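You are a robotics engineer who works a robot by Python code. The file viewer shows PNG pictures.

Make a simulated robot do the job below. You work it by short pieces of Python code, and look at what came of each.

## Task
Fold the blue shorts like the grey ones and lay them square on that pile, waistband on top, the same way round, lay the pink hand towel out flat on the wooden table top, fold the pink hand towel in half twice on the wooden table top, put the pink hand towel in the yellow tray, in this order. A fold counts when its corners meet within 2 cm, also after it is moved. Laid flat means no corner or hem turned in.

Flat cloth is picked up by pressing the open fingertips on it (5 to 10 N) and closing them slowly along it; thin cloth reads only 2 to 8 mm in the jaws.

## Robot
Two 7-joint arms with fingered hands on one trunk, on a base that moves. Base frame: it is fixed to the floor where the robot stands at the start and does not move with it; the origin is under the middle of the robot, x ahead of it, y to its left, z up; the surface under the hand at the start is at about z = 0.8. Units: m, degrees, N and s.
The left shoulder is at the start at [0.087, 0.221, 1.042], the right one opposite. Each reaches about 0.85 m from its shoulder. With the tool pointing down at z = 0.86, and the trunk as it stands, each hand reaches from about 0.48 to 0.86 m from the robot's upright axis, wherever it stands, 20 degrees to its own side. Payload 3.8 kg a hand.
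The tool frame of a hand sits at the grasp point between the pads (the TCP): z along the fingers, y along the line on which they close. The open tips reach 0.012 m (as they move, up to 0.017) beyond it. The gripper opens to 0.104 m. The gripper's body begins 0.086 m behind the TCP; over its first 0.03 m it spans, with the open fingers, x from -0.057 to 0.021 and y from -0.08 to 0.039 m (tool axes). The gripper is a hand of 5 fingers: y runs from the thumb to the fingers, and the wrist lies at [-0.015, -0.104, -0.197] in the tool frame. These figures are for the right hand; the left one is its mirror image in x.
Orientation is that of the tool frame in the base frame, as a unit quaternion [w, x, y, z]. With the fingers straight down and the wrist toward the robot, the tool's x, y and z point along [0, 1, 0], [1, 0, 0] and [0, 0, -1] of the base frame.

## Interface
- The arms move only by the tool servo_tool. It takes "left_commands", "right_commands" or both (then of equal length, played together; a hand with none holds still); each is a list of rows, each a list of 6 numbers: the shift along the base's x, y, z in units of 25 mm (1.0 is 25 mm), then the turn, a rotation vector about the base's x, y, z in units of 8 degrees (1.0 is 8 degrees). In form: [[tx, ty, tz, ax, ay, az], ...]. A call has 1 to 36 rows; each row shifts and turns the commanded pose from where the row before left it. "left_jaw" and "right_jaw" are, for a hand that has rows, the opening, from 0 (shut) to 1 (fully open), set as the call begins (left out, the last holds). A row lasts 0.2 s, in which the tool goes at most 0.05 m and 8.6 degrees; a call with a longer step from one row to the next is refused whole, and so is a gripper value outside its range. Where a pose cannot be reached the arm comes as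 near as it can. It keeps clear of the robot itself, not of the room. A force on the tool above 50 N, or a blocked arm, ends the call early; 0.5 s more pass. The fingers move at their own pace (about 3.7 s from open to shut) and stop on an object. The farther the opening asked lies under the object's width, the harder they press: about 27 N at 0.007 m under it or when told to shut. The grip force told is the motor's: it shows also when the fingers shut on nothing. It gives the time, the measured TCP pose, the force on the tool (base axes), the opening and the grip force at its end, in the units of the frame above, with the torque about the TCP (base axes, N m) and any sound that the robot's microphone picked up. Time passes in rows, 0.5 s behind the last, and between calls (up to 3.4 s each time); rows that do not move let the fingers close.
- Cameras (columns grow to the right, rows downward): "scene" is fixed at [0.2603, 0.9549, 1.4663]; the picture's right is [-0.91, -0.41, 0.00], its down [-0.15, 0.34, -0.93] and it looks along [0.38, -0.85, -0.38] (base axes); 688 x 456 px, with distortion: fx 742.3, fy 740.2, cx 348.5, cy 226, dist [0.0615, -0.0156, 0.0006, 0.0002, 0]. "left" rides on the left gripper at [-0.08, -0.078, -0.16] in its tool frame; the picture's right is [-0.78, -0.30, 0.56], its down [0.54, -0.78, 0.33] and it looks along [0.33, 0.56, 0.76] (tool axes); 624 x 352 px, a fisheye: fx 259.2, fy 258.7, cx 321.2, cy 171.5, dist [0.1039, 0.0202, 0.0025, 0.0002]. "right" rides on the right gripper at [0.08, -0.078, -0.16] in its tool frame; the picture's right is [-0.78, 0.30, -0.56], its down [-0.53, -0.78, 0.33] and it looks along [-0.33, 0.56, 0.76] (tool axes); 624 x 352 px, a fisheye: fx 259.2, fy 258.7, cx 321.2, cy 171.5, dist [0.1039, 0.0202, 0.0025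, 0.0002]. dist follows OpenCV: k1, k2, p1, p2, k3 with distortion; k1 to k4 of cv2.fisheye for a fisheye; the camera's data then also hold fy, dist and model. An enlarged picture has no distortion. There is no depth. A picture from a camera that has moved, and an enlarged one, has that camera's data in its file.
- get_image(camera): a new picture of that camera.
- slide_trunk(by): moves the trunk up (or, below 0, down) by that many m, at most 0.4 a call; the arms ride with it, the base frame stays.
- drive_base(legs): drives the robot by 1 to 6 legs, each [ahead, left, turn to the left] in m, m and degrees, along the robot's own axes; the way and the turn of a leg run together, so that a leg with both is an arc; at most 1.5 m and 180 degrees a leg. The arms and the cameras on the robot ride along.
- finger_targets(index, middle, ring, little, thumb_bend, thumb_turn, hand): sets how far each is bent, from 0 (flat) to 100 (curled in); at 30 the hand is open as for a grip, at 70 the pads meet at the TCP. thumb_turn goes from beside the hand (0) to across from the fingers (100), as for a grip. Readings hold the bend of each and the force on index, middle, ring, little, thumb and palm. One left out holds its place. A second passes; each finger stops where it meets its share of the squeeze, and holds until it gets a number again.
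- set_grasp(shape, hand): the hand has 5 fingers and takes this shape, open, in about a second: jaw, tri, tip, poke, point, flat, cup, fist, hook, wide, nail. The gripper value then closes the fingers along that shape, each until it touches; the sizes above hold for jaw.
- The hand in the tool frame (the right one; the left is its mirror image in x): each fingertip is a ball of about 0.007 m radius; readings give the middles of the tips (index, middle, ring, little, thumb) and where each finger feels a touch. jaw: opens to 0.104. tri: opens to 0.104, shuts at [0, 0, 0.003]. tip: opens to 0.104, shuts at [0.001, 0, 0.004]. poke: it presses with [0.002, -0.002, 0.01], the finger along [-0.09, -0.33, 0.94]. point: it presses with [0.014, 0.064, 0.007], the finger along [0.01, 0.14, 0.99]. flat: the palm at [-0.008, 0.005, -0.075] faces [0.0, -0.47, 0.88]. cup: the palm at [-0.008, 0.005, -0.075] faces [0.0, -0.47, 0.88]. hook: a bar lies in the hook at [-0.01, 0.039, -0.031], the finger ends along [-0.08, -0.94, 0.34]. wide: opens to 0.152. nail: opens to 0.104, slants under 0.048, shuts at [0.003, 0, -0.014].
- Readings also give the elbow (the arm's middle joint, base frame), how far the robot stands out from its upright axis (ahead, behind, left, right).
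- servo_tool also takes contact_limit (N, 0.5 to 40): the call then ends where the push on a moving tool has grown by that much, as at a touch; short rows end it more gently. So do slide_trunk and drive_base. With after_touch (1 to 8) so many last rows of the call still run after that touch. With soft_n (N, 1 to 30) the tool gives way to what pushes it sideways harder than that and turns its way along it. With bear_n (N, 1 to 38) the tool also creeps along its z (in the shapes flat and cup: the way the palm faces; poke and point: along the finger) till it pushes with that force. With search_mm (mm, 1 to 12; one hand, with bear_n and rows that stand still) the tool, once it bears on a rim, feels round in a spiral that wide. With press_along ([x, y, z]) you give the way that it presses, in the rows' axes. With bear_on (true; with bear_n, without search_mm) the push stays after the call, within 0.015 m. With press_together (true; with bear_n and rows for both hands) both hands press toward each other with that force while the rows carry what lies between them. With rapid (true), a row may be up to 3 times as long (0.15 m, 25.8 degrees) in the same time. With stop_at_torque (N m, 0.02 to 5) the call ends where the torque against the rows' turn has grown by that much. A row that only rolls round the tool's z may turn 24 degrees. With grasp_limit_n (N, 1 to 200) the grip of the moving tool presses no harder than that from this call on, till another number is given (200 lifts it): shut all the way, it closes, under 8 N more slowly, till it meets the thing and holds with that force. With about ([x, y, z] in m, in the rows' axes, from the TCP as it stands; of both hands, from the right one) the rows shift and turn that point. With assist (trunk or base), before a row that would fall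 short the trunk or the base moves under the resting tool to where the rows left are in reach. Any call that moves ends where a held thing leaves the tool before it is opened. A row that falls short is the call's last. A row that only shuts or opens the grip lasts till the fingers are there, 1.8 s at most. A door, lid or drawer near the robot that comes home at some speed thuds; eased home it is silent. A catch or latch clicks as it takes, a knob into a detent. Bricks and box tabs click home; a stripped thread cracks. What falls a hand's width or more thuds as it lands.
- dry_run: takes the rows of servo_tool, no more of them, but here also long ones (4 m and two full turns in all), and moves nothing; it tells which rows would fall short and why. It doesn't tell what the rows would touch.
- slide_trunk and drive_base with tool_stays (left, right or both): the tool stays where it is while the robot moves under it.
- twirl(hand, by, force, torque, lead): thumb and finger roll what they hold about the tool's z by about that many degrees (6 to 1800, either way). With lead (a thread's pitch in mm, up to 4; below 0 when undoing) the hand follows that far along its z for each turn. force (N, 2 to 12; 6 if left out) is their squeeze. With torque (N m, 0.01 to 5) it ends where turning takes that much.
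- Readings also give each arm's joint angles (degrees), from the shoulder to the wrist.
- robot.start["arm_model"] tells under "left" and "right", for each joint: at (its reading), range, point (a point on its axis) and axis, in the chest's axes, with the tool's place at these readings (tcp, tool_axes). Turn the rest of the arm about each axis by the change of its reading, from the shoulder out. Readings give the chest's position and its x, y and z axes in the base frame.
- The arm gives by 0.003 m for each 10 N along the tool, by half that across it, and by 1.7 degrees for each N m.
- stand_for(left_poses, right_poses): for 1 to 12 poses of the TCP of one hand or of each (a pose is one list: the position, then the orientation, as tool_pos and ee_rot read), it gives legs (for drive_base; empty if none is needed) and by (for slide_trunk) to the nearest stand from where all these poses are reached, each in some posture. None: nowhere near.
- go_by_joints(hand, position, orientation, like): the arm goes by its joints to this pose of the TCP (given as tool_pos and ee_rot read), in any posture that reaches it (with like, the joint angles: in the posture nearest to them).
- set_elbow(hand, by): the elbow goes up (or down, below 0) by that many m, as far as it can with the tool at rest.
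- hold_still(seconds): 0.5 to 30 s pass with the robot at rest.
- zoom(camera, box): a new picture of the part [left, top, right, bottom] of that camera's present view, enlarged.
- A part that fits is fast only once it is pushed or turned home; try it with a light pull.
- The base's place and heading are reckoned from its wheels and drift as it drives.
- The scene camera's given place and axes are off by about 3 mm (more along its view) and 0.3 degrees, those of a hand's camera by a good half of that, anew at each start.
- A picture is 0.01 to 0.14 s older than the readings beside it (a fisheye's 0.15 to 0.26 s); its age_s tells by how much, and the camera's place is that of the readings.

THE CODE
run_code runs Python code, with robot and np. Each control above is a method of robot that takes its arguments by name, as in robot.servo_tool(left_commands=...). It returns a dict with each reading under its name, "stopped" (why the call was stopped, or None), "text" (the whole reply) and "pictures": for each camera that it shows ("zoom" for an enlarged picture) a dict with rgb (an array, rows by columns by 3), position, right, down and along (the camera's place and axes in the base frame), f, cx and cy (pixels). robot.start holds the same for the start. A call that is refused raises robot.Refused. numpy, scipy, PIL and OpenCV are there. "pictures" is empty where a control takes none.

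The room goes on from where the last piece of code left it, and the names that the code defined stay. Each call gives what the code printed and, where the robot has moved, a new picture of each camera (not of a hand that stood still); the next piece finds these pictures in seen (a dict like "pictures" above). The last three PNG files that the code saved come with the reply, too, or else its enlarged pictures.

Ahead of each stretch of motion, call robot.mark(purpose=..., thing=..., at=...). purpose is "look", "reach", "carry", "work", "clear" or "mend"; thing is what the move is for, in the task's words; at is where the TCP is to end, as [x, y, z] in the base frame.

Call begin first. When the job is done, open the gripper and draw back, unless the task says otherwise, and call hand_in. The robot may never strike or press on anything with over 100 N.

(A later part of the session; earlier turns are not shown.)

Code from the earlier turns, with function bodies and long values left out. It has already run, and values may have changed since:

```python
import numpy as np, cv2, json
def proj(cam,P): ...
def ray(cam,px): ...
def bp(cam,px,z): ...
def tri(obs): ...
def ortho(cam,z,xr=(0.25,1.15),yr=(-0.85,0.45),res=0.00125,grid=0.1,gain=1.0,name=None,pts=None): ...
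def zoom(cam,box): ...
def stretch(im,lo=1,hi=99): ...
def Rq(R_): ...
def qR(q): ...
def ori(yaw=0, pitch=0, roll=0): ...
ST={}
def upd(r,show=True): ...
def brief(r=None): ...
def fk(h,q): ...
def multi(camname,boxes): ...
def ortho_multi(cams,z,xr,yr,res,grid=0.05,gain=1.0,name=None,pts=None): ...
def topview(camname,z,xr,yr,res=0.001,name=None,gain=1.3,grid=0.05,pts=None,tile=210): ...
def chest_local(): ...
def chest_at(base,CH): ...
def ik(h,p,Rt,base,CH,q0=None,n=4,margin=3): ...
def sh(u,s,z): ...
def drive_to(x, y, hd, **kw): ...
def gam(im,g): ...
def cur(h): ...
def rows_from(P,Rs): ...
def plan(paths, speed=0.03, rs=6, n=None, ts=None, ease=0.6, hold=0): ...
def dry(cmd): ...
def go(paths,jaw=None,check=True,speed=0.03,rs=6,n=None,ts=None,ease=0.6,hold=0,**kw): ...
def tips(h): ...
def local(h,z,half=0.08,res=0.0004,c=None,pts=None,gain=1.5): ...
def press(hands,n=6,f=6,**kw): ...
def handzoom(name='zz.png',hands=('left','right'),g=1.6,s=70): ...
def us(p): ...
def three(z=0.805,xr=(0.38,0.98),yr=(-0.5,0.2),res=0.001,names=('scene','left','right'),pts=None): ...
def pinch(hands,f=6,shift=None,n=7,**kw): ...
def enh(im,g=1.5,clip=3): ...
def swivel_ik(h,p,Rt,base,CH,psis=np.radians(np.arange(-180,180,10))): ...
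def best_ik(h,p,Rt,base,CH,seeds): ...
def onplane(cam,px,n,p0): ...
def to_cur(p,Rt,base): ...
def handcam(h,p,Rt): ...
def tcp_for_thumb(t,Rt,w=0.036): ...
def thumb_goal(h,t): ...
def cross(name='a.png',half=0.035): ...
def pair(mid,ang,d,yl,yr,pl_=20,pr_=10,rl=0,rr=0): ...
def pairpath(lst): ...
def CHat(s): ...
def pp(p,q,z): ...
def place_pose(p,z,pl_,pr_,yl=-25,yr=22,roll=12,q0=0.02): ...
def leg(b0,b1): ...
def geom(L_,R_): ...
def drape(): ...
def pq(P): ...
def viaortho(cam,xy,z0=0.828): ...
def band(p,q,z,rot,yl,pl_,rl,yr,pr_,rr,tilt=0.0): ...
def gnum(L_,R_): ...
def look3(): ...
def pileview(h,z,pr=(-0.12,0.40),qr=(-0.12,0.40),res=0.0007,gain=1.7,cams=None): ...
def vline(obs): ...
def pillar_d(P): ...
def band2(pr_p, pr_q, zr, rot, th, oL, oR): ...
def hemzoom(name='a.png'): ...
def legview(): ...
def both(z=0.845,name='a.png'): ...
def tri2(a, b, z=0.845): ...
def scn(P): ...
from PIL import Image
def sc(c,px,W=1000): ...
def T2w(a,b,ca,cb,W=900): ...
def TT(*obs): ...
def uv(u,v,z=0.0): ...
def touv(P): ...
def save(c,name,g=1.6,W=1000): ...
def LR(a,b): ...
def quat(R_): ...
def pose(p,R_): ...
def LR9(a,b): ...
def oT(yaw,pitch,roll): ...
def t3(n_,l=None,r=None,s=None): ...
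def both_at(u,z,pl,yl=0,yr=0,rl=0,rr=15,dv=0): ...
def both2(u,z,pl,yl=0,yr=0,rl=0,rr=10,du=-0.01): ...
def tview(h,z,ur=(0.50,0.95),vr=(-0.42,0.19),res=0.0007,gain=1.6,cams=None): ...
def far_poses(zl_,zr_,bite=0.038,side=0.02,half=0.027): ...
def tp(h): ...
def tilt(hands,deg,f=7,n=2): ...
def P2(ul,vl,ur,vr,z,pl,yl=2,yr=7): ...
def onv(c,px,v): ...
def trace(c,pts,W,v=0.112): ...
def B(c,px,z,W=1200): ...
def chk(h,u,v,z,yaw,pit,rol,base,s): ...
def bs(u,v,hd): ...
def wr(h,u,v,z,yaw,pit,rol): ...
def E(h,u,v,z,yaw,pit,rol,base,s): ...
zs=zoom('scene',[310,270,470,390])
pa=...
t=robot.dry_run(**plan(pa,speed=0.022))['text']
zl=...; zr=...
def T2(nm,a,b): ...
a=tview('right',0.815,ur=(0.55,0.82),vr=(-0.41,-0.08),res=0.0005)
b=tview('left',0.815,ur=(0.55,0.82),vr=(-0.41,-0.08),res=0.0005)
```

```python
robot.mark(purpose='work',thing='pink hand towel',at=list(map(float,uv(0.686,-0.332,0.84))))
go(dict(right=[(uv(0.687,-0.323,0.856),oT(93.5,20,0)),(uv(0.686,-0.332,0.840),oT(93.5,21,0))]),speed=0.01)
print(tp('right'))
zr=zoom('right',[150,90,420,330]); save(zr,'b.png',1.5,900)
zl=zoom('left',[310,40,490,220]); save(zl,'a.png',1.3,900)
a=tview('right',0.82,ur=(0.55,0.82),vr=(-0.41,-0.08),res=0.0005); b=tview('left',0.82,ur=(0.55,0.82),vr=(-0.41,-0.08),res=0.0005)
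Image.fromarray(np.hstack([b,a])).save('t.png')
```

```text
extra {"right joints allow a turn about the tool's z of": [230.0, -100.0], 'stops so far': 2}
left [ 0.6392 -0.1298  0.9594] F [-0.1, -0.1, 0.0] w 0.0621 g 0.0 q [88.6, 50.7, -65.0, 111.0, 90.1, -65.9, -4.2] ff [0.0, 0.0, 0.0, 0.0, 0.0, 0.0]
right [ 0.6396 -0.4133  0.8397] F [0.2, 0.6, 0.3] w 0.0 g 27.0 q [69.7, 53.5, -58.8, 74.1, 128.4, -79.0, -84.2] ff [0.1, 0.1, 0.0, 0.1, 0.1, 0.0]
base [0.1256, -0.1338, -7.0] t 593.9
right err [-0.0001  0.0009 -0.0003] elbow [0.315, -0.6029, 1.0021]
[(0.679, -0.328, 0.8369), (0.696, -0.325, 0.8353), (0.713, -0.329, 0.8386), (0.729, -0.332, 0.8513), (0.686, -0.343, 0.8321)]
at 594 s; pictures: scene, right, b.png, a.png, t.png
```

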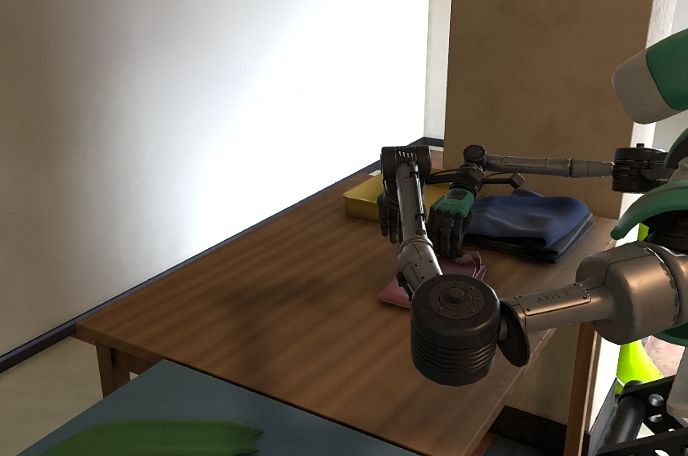

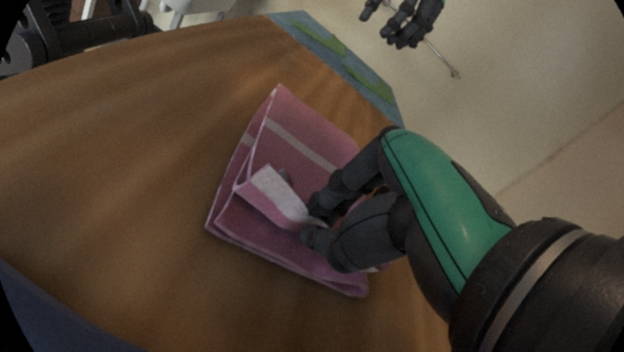

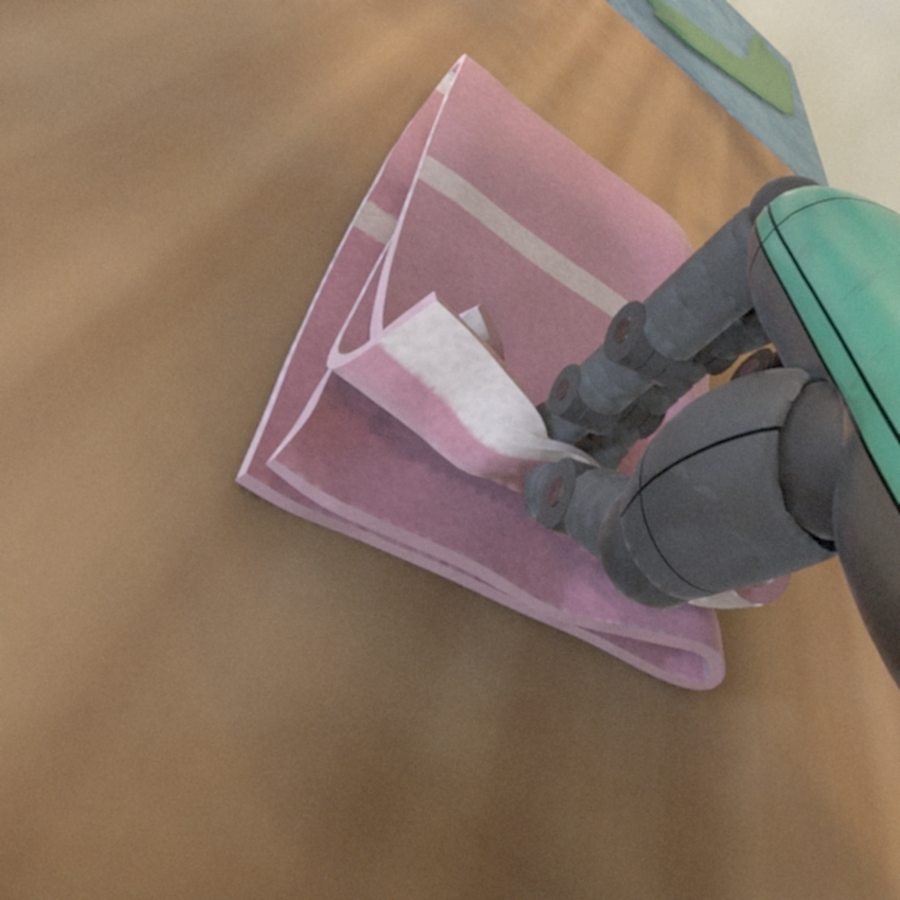

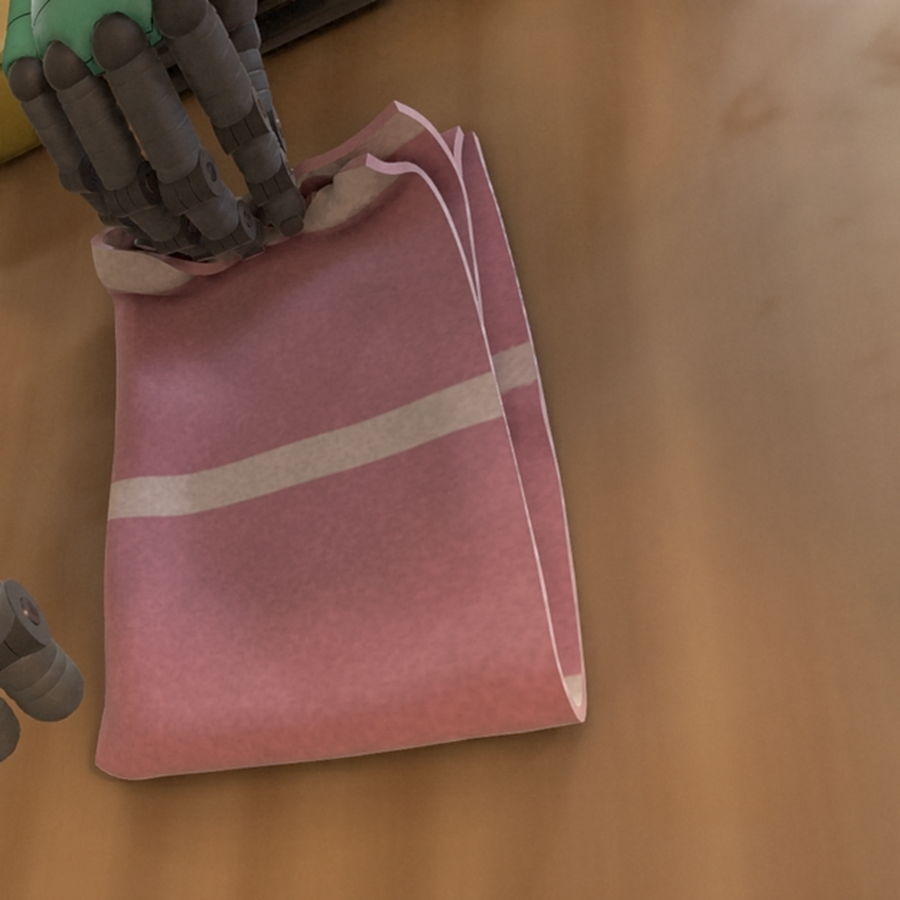

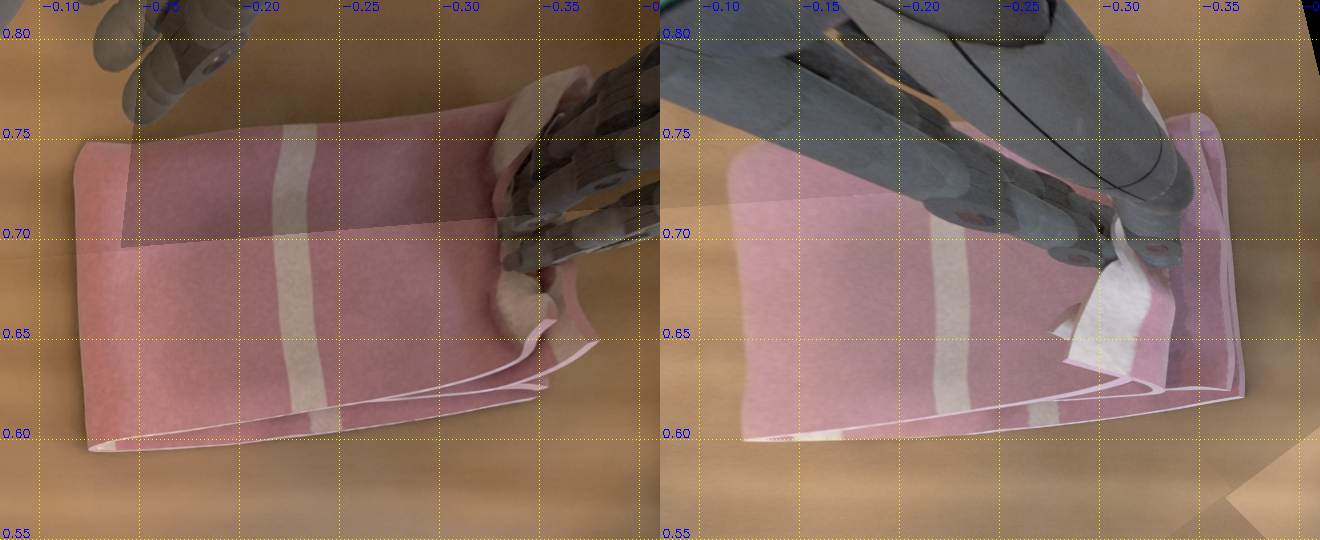

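```python
T2('bottom corner',(474,133),(236,479)); T2('2nd corner',(459,128),(267,463))
T2('bot stripe R',(529,341),(355,224)); T2('bot stripe L',(538,379),(367,199))
T2('top stripe R',(493,371),(419,177)); T2('top stripe L',(503,416),(427,154))
T2('fold',(583,721),(464,55)); T2('held inner corner',(396,102),(434,294)); T2('held outer corner',(367,156),(478,307))
from scipy.optimize import minimize_scalar
# stripe R edge of the top layer: match the left view's points with the right view's line
lineR=np.array([(419,177),(470,215),(520,255),(570,288),(610,313)],float)
def dist_line(p,L):
    return min(np.linalg.norm(p-(a+np.clip((p-a)@(b-a)/((b-a)@(b-a)),0,1)*(b-a))) for a,b in zip(L[:-1],L[1:]))
for px in [(430,394),(370,418),(300,441),(240,464),(195,476)]:
    f=lambda z: dist_line(proj(zr,bp(zl,sc(zl,px,900),z))*900/zr['rgb'].shape[1],lineR)
    zz=np.arange(0.805,0.85,0.0005); z=zz[np.argmin([f(z) for z in zz])]; print(px,B(zl,px,z,900))
```

```text
bottom corner [ 0.624 -0.364] 0.806 [0.0015 0.0015]
2nd corner [ 0.627 -0.361] 0.813 [0.0015 0.0015]
bot stripe R [ 0.608 -0.263] 0.806 [0.0001 0.0001]
bot stripe L [ 0.606 -0.247] 0.806 [0.0001 0.0001]
top stripe R [ 0.616 -0.242] 0.822 [0.0002 0.0002]
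top stripe L [ 0.613 -0.224] 0.822 [0.0002 0.0002]
fold [ 0.598 -0.125] 0.818 [0.0024 0.0024]
held inner corner [ 0.634 -0.332] 0.857 [0.0013 0.0013]
held outer corner [ 0.646 -0.32 ] 0.851 [0.0009 0.0009]
(430, 394) (array([ 0.601, -0.317,  0.821]), array([ 0.635, -0.24 ]))
(370, 418) (array([ 0.621, -0.317,  0.819]), array([ 0.656, -0.238]))
(300, 441) (array([ 0.646, -0.318,  0.819]), array([ 0.681, -0.236]))
(240, 464) (array([ 0.669, -0.318,  0.819]), array([ 0.703, -0.232]))
(195, 476) (array([ 0.685, -0.315,  0.824]), array([ 0.718, -0.228]))
at 594 s; pictures: none, as the robot has not moved
```

```python
go(dict(right=[(uv(0.683,-0.337,0.840),oT(91,21,0))]),speed=0.006,n=3)
robot.mark(purpose='clear',thing='pink hand towel',at=list(map(float,uv(0.683,-0.337,0.842))))
go(dict(right=[(uv(0.683,-0.338,0.843),oT(91,19,0))]),jaw=dict(right=0.6),n=6,hold=5)
print(tp('right'),ST['right_grasp_force'])
zr=zoom('right',[150,90,420,330]); save(zr,'b.png',1.5,900)
zl=zoom('left',[310,40,490,220]); save(zl,'a.png',1.3,900)
```

```text
extra {"right joints allow a turn about the tool's z of": [230.0, -100.0], 'stops so far': 2}
left [ 0.6391 -0.1298  0.9594] F [-0.3, -0.3, 0.0] w 0.0621 g 0.1 q [88.6, 50.7, -65.0, 111.0, 90.1, -65.9, -4.2] ff [0.0, 0.0, 0.0, 0.0, 0.1, 0.0]
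right [ 0.6369 -0.4185  0.8405] F [0.2, 0.7, 0.2] w 0.0 g 26.9 q [68.5, 55.4, -58.1, 75.9, 129.0, -77.3, -83.6] ff [0.1, 0.1, 0.0, 0.0, 0.0, 0.1]
base [0.1257, -0.1338, -7.0] t 595.0
right err [0.0008 0.0003 0.0005] elbow [0.3059, -0.6081, 1.0032]
extra {'left_mean force': [-0.19, -0.2, 0.07], 'right_mean force': [-0.11, 0.28, 0.23], "right joints allow a turn about the tool's z of": [230.0, -100.0], 'stops so far': 2}
left [ 0.6391 -0.1298  0.9595] F [-0.2, -0.2, 0.0] w 0.0621 g 0.1 q [88.6, 50.7, -65.0, 111.0, 90.1, -65.9, -4.2] ff [0.1, 0.1, 0.0, 0.0, 0.1, 0.0]
right [ 0.6356 -0.4201  0.843 ] F [-0.2, 0.3, 0.2] w 0.0624 g 0.1 q [69.4, 55.9, -58.5, 77.2, 127.3, -77.2, -81.2] ff [0.1, 0.1, 0.0, 0.1, 0.0, 0.0]
base [0.1257, -0.1338, -7.0] t 597.3
right err [-0.0004 -0.0003  0.    ] elbow [0.3061, -0.6098, 1.0072]
[(0.676, -0.301, 0.8519), (0.693, -0.3, 0.8518), (0.71, -0.301, 0.8556), (0.725, -0.303, 0.8677), (0.683, -0.374, 0.8265)] 0.1
at 598 s; pictures: scene, right, b.png, a.png
```

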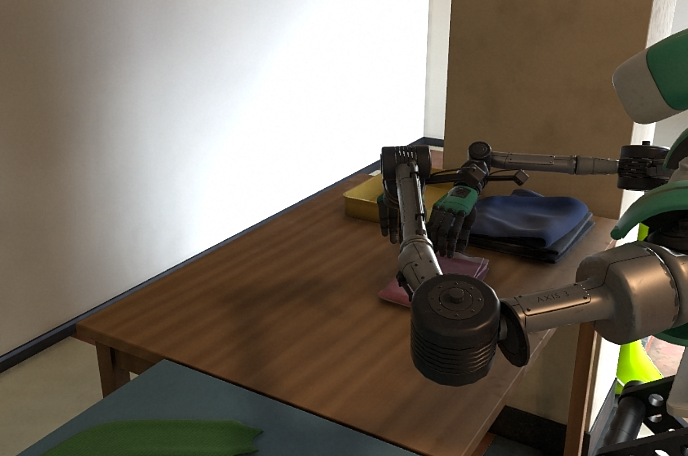

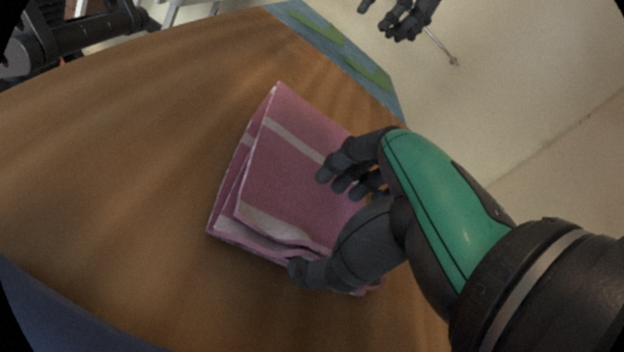

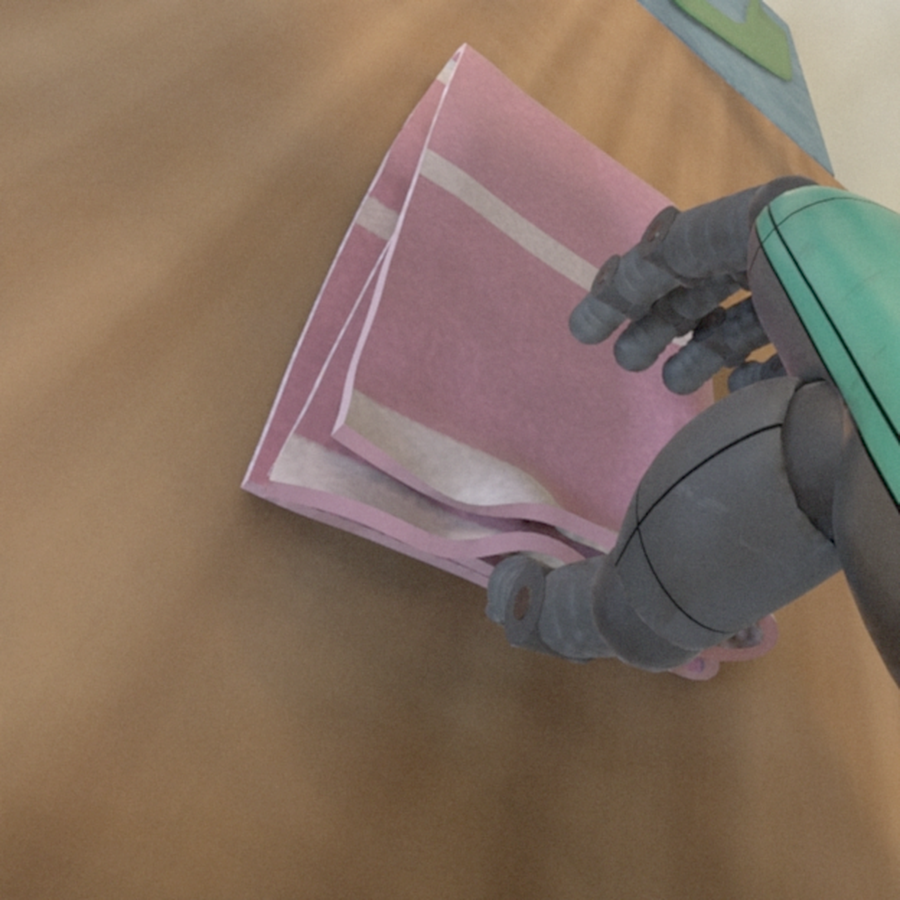

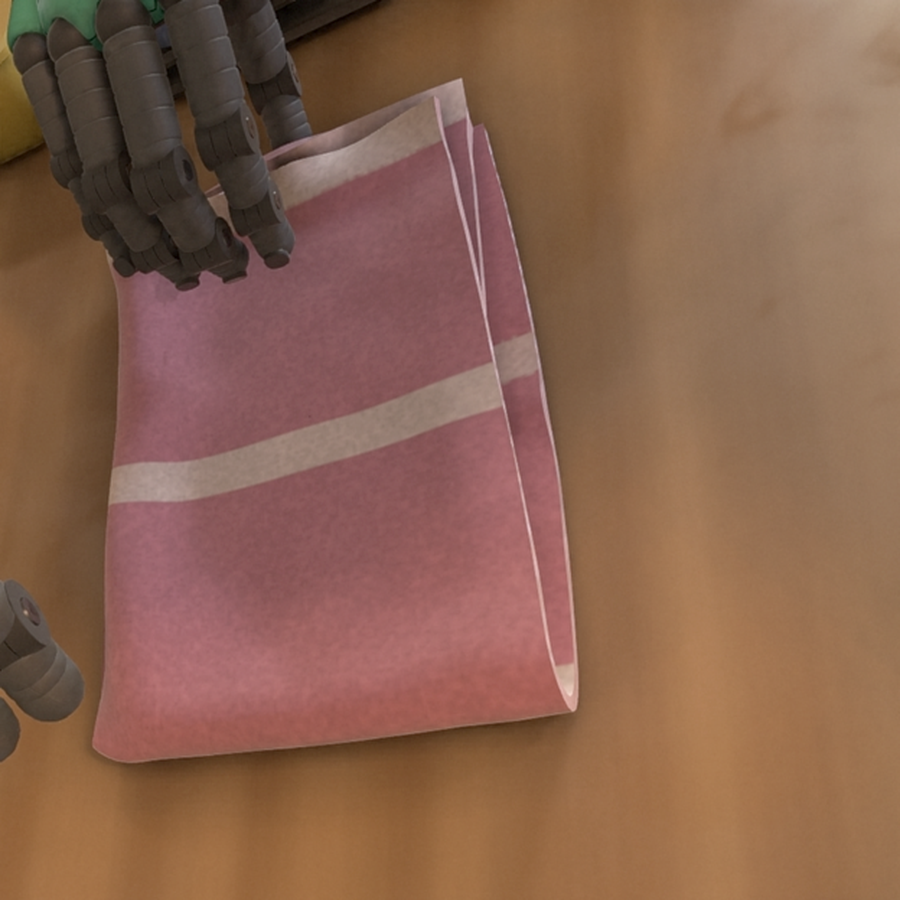

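```python
robot.mark(purpose='clear',thing='pink hand towel',at=list(map(float,uv(0.665,-0.40,0.925))))
pa=dict(right=[(uv(0.683,-0.352,0.846),oT(91,18,0)),(uv(0.68,-0.37,0.875),oT(88,14,0)),(uv(0.665,-0.40,0.925),oT(72,8,0))])
t=robot.dry_run(**plan(pa,speed=0.015))['text']; print(t)
go(pa,speed=0.015)
zr=zoom('right',[170,90,370,270]); save(zr,'b.png',1.5,900)
zl=zoom('left',[310,40,490,220]); save(zl,'a.png',1.3,900)
a=tview('right',0.815,ur=(0.55,0.82),vr=(-0.41,-0.08),res=0.0005); b=tview('left',0.815,ur=(0.55,0.82),vr=(-0.41,-0.08),res=0.0005)
Image.fromarray(np.hstack([b,a])).save('t.png')
```

```text
every row is in reach
right fingertips at the last pose, as now bent (base frame): [[0.621, -0.442, 0.926], [0.637, -0.449, 0.926], [0.651, -0.456, 0.93], [0.666, -0.462, 0.942], [0.594, -0.515, 0.916]]
extra {"right joints allow a turn about the tool's z of": [210.0, -120.0], 'stops so far': 2}
left [ 0.6389 -0.1299  0.9595] F [0.0, 0.1, 0.2] w 0.0621 g 0.1 q [88.5, 50.7, -65.1, 111.0, 90.1, -65.9, -4.2] ff [0.0, 0.1, 0.0, 0.0, 0.0, 0.0]
right [ 0.6104 -0.4789  0.9249] F [-0.1, 0.0, 0.3] w 0.0624 g 0.0 q [77.1, 72.5, -58.2, 94.7, 119.5, -71.1, -55.8] ff [0.1, 0.1, 0.0, 0.0, 0.0, 0.1]
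base [0.1256, -0.1338, -7.0] t 599.9
right err [-0.0001  0.0002 -0.0001] elbow [0.2441, -0.646, 1.0599]
at 600 s; pictures: scene, right, b.png, a.png, t.png
```

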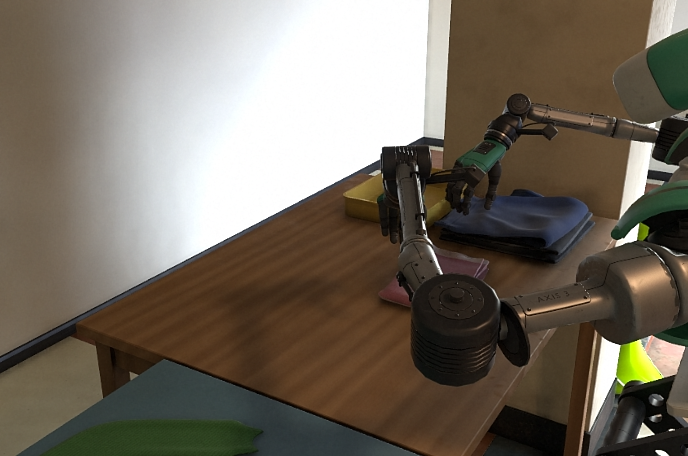

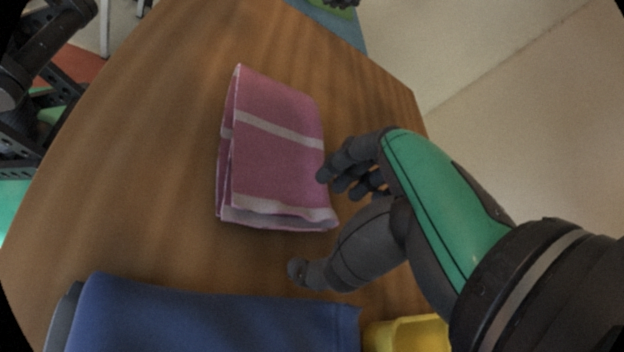

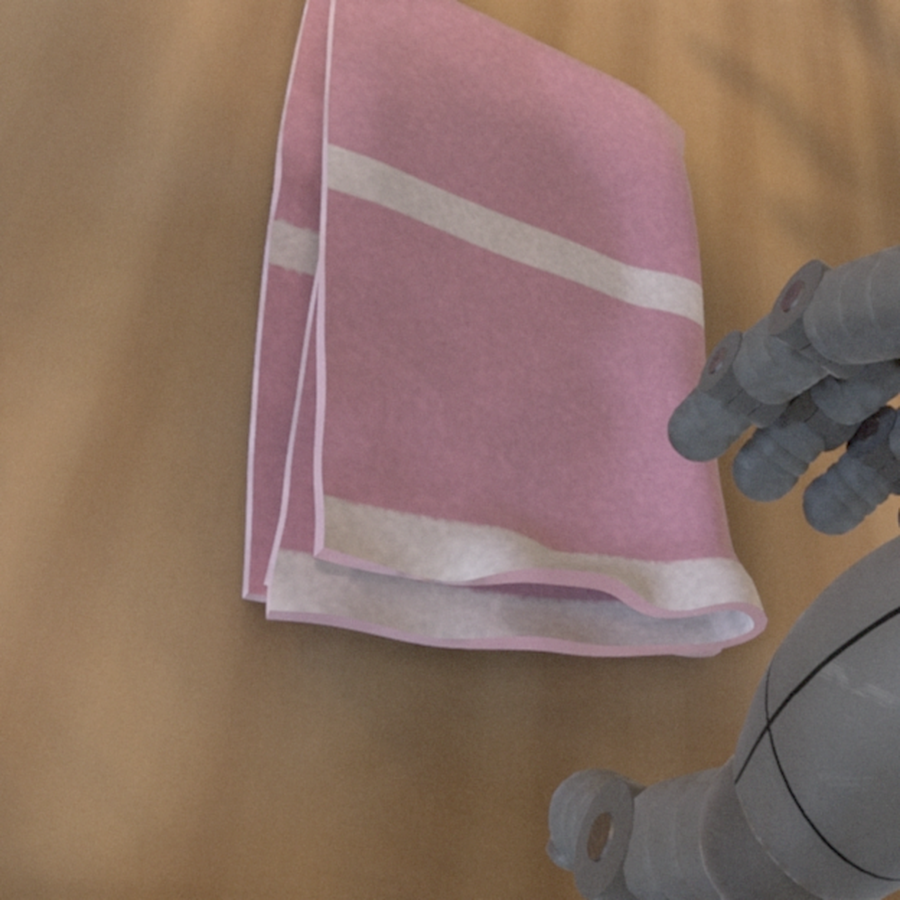

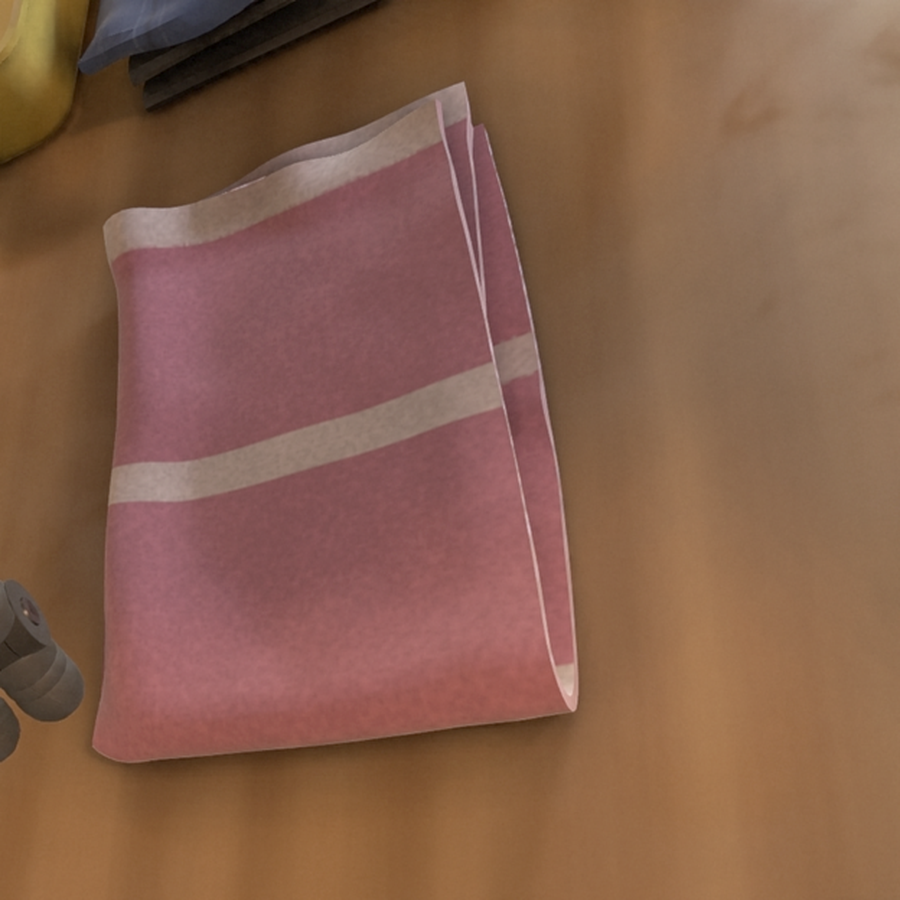

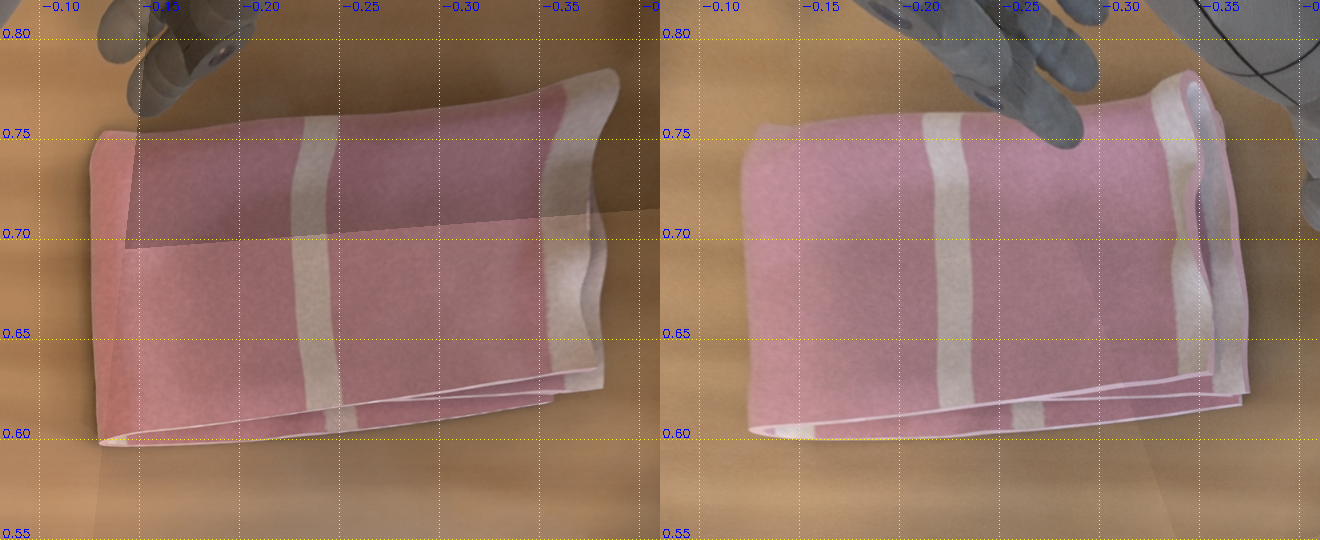

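```python
c1=T2('bottom',(484,124),(244,598)); c3=T2('third',(465,82),(266,616)); c4=T2('top',(439,101),(316,555))
print('2nd approx',B(zr,(266,586),0.813,900))
for a,b in[(c1,c3),(c1,c4),(c3,c4)]: print(np.linalg.norm(a-b).round(4),np.linalg.norm((a-b)[:2]).round(4))
zr=zoom('right',[200,180,260,240]); save(zr,'b.png',1.5,900)
zl=zoom('left',[375,40,425,90]); save(zl,'a.png',1.3,900)
zs=zoom('scene',[440,240,510,300]); save(zs,'c.png',1.5,900)
```

```text
bottom [ 0.621 -0.367] 0.805 [0.0007 0.0007]
third [ 0.623 -0.376] 0.819 [0.0008 0.0008]
top [ 0.63  -0.361] 0.827 [0.0006 0.0006]
2nd approx (array([ 0.573, -0.44 ,  0.813]), array([ 0.623, -0.366]))
0.0167 0.0091
0.0247 0.0112
0.0185 0.0166
at 600 s; pictures: b.png, a.png, c.png
```

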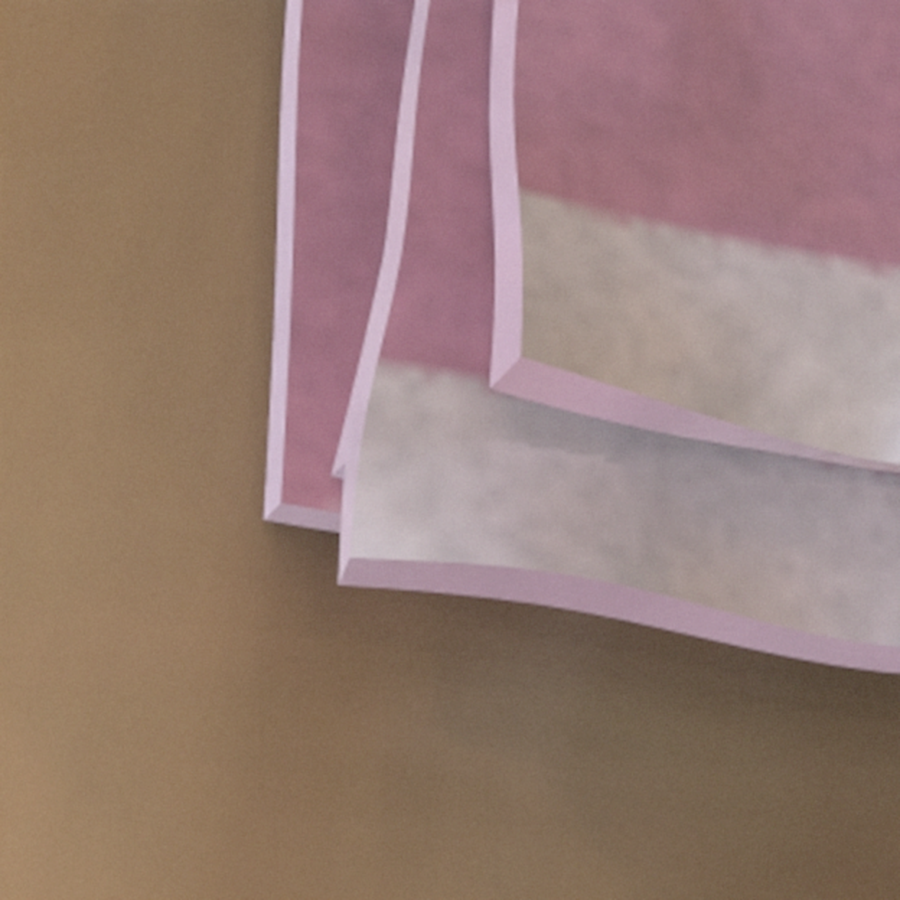

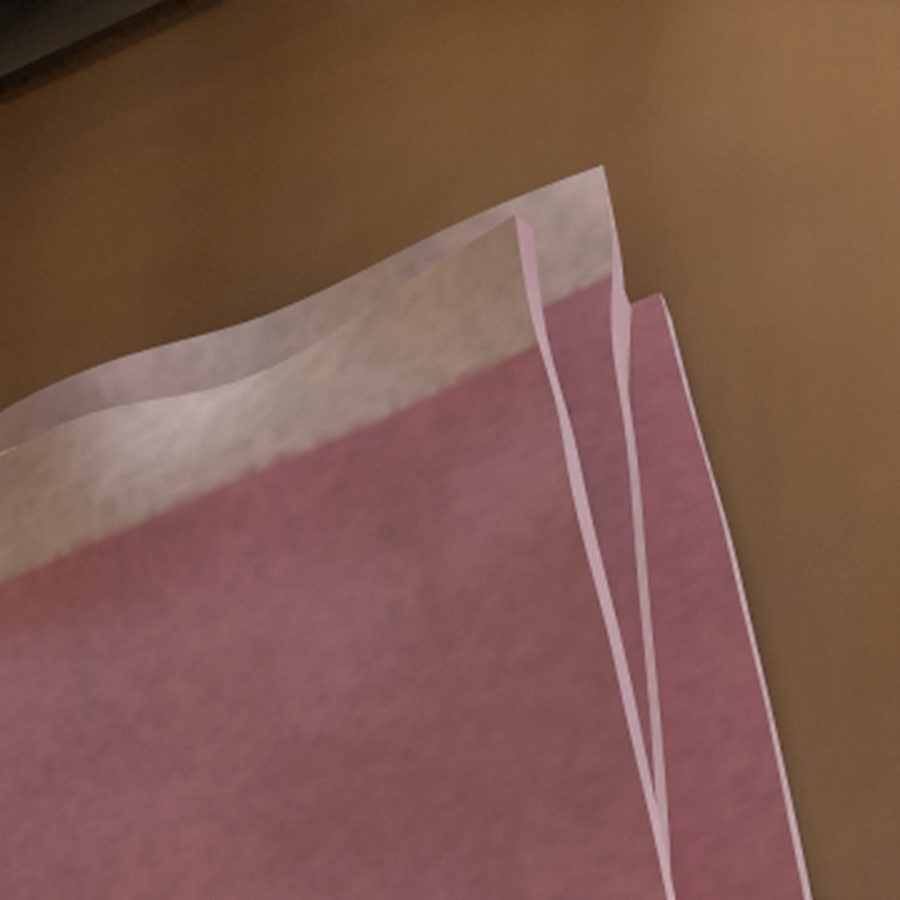

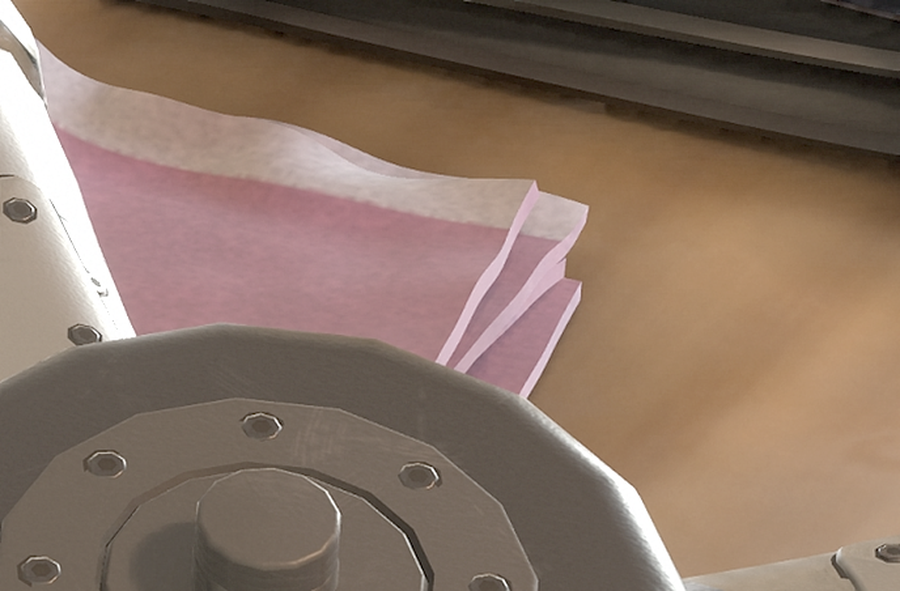

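```python
robot.mark(purpose='work',thing='pink hand towel',at=list(map(float,uv(0.646,-0.346,0.83))))
pa=dict(right=[(uv(0.652,-0.36,0.885),oT(80,3,0)),(uv(0.646,-0.346,0.845),oT(85,0,0))])
go(pa,jaw=dict(right=0.03),speed=0.011,n=11)
print(tp('right'))
r=go(dict(right=[(uv(0.646,-0.346,0.831),oT(85,0,0))]),speed=0.005,n=6,hold=3)
print(tp('right'),ST['right_mean force'])
zr=zoom('right',[220,140,420,300]); save(zr,'b.png',1.5,900)
zl=zoom('left',[355,30,435,110]); save(zl,'a.png',1.3,900)
zs=zoom('scene',[440,240,510,300]); save(zs,'c.png',1.5,900)
```

```text
extra {"right joints allow a turn about the tool's z of": [200.0, -130.0], 'stops so far': 2}
left [ 0.639  -0.1298  0.9595] F [-0.1, -0.1, 0.1] w 0.0621 g 0.0 q [88.5, 50.7, -65.1, 111.0, 90.1, -65.9, -4.2] ff [0.0, 0.1, 0.0, 0.0, 0.0, 0.1]
right [ 0.5981 -0.4232  0.8454] F [-0.1, 0.1, 0.1] w 0.0042 g 0.1 q [73.5, 64.2, -62.8, 97.6, 109.2, -72.1, -58.6] ff [0.1, 0.0, 0.0, 0.0, 0.0, 0.0]
base [0.1257, -0.1338, -7.0] t 602.5
right err [-0.0002 -0.      0.0004] elbow [0.2781, -0.6301, 1.0331]
[(0.64, -0.339, 0.8407), (0.657, -0.338, 0.8416), (0.674, -0.34, 0.8459), (0.689, -0.34, 0.8579), (0.645, -0.353, 0.8445)]
extra {'left_mean force': [0.01, 0.01, 0.13], 'right_mean force': [0.21, 0.29, 0.93], "right joints allow a turn about the tool's z of": [200.0, -130.0], 'stops so far': 2}
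left [ 0.639  -0.1298  0.9595] F [0.0, 0.0, 0.0] w 0.0621 g 0.0 q [88.5, 50.7, -65.1, 111.0, 90.1, -65.9, -4.2] ff [0.0, 0.0, 0.1, 0.1, 0.1, 0.0]
right [ 0.5981 -0.4242  0.8312] F [0.1, 0.3, 0.9] w 0.0036 g 0.0 q [71.8, 64.1, -63.0, 97.1, 109.0, -70.6, -60.6] ff [0.0, 0.0, 0.1, 0.1, 0.1, 0.0]
base [0.1257, -0.1338, -7.0] t 604.5
right err [-0.0002 -0.001   0.0002] elbow [0.2761, -0.63, 1.0291]
[(0.64, -0.337, 0.8281), (0.658, -0.339, 0.8284), (0.674, -0.341, 0.832), (0.689, -0.341, 0.8441), (0.645, -0.356, 0.8291)] [0.21, 0.29, 0.93]
at 606 s; pictures: scene, right, b.png, a.png, c.png
```

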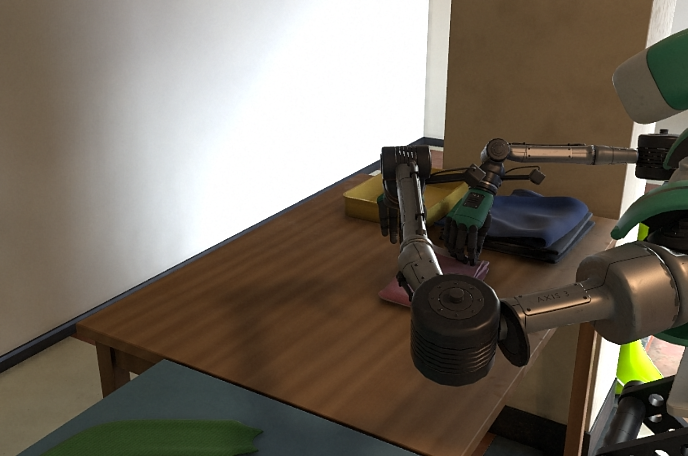

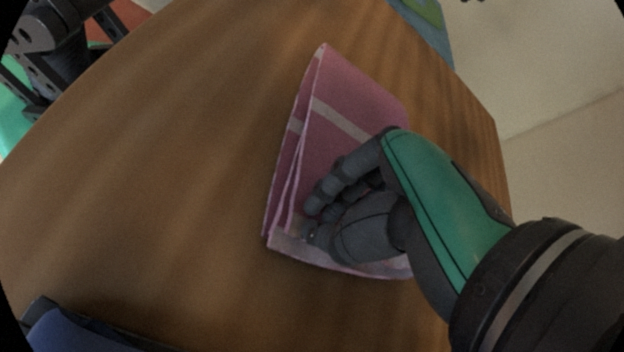

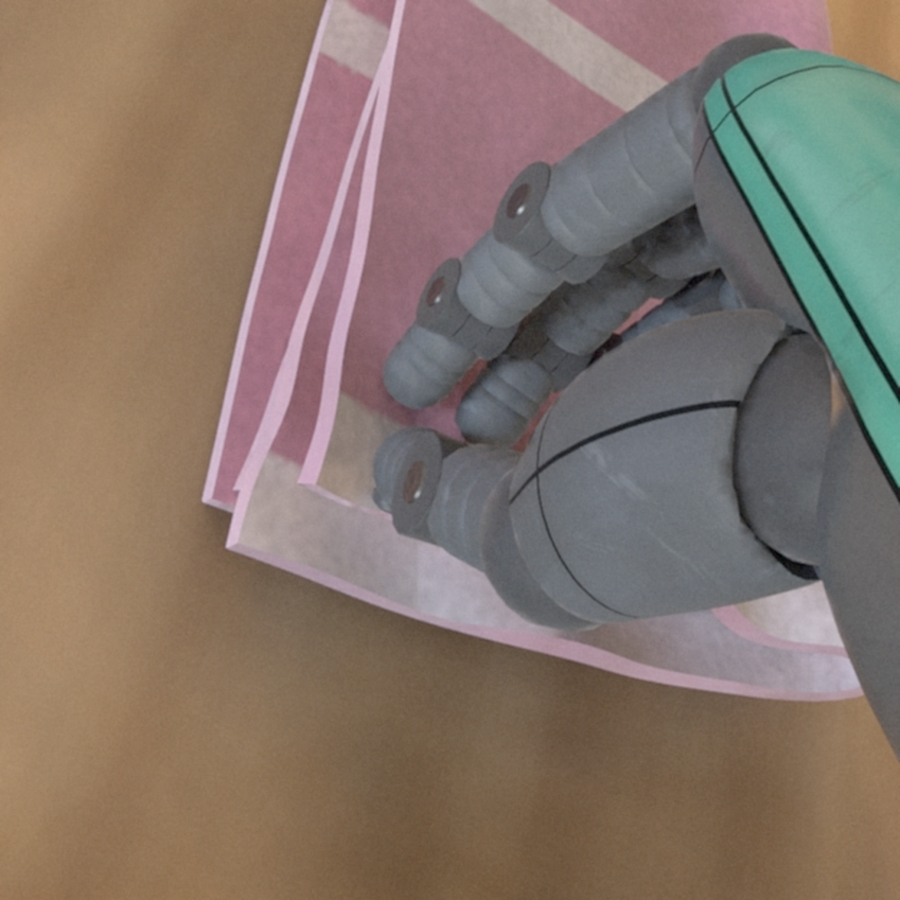

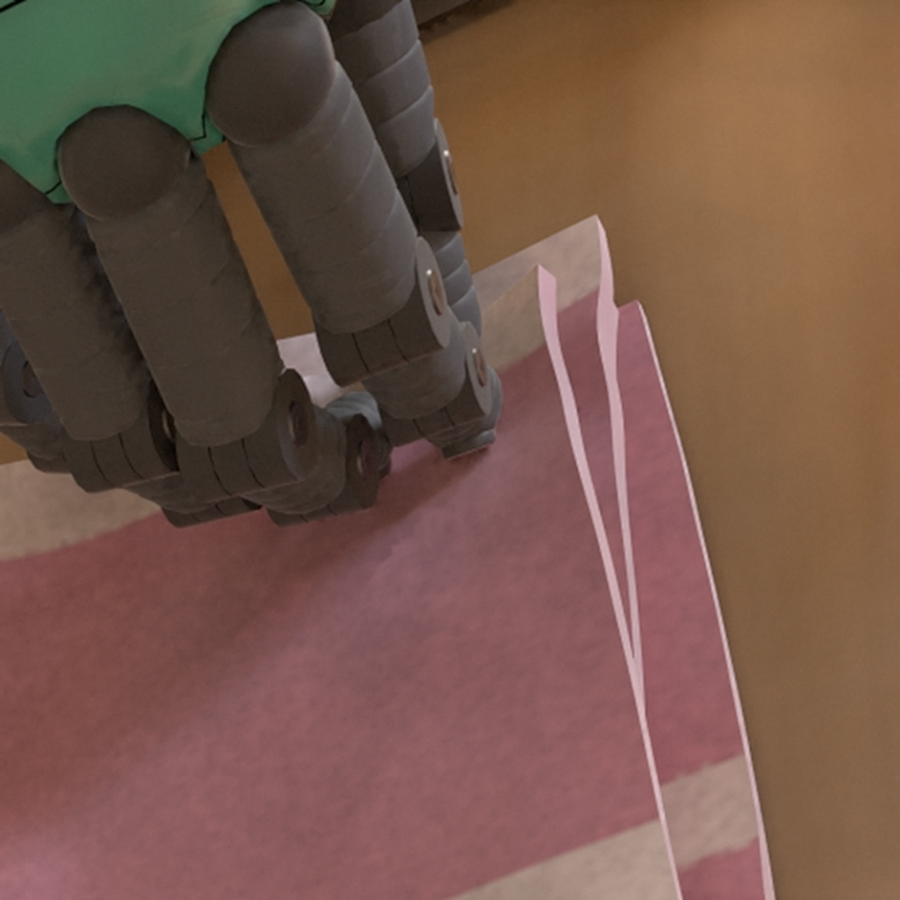

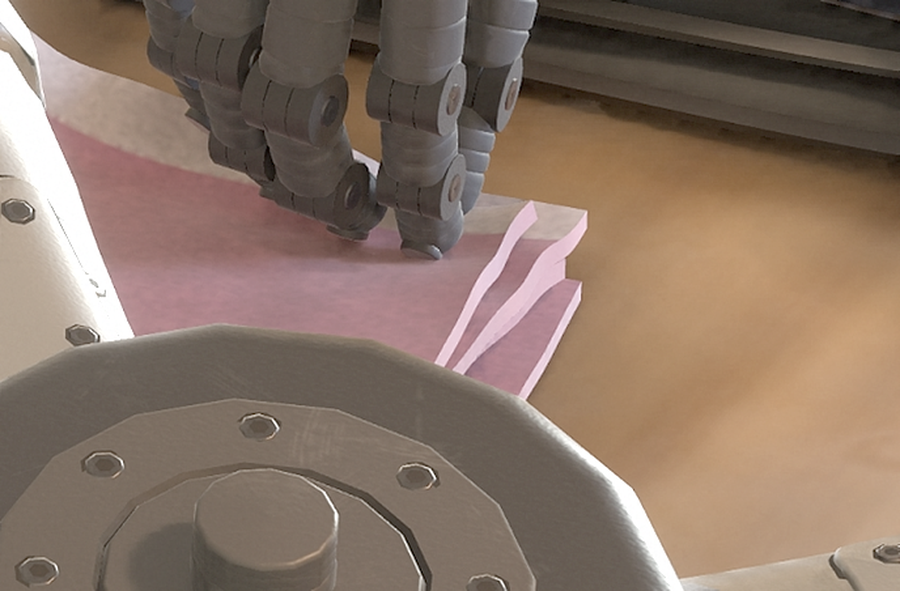

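```python
p,R_=cur('right')
go(dict(right=[(p+uv(-0.0085,-0.0045,0.0),None)]),speed=0.003,n=7,hold=3)
print(tp('right'),ST['right_mean force'])
zr=zoom('right',[220,140,420,300]); save(zr,'b.png',1.5,900)
zl=zoom('left',[355,30,435,110]); save(zl,'a.png',1.3,900)
zs=zoom('scene',[440,240,510,300]); save(zs,'c.png',1.5,900)
```

```text
extra {'left_mean force': [-0.04, -0.01, 0.13], 'right_mean force': [0.25, 0.6, 0.93], "right joints allow a turn about the tool's z of": [200.0, -130.0], 'stops so far': 2}
left [ 0.639  -0.1298  0.9595] F [0.0, 0.0, 0.0] w 0.0621 g 0.0 q [88.6, 50.7, -65.0, 111.0, 90.1, -65.9, -4.2] ff [0.1, 0.1, 0.1, 0.0, 0.1, 0.1]
right [ 0.5896 -0.4271  0.8309] F [0.2, 0.5, 1.0] w 0.0 g 0.1 q [72.9, 66.4, -65.1, 99.0, 110.4, -69.4, -61.0] ff [0.1, 0.1, 0.0, 0.0, 0.0, 0.0]
base [0.1256, -0.1338, -7.0] t 611.5
right err [ 0.0005  0.0005 -0.0003] elbow [0.2681, -0.635, 1.035]
[(0.633, -0.343, 0.8253), (0.65, -0.343, 0.8281), (0.666, -0.345, 0.8317), (0.681, -0.345, 0.8438), (0.637, -0.361, 0.8271)] [0.25, 0.6, 0.93]
at 612 s; pictures: scene, right, b.png, a.png, c.png
```

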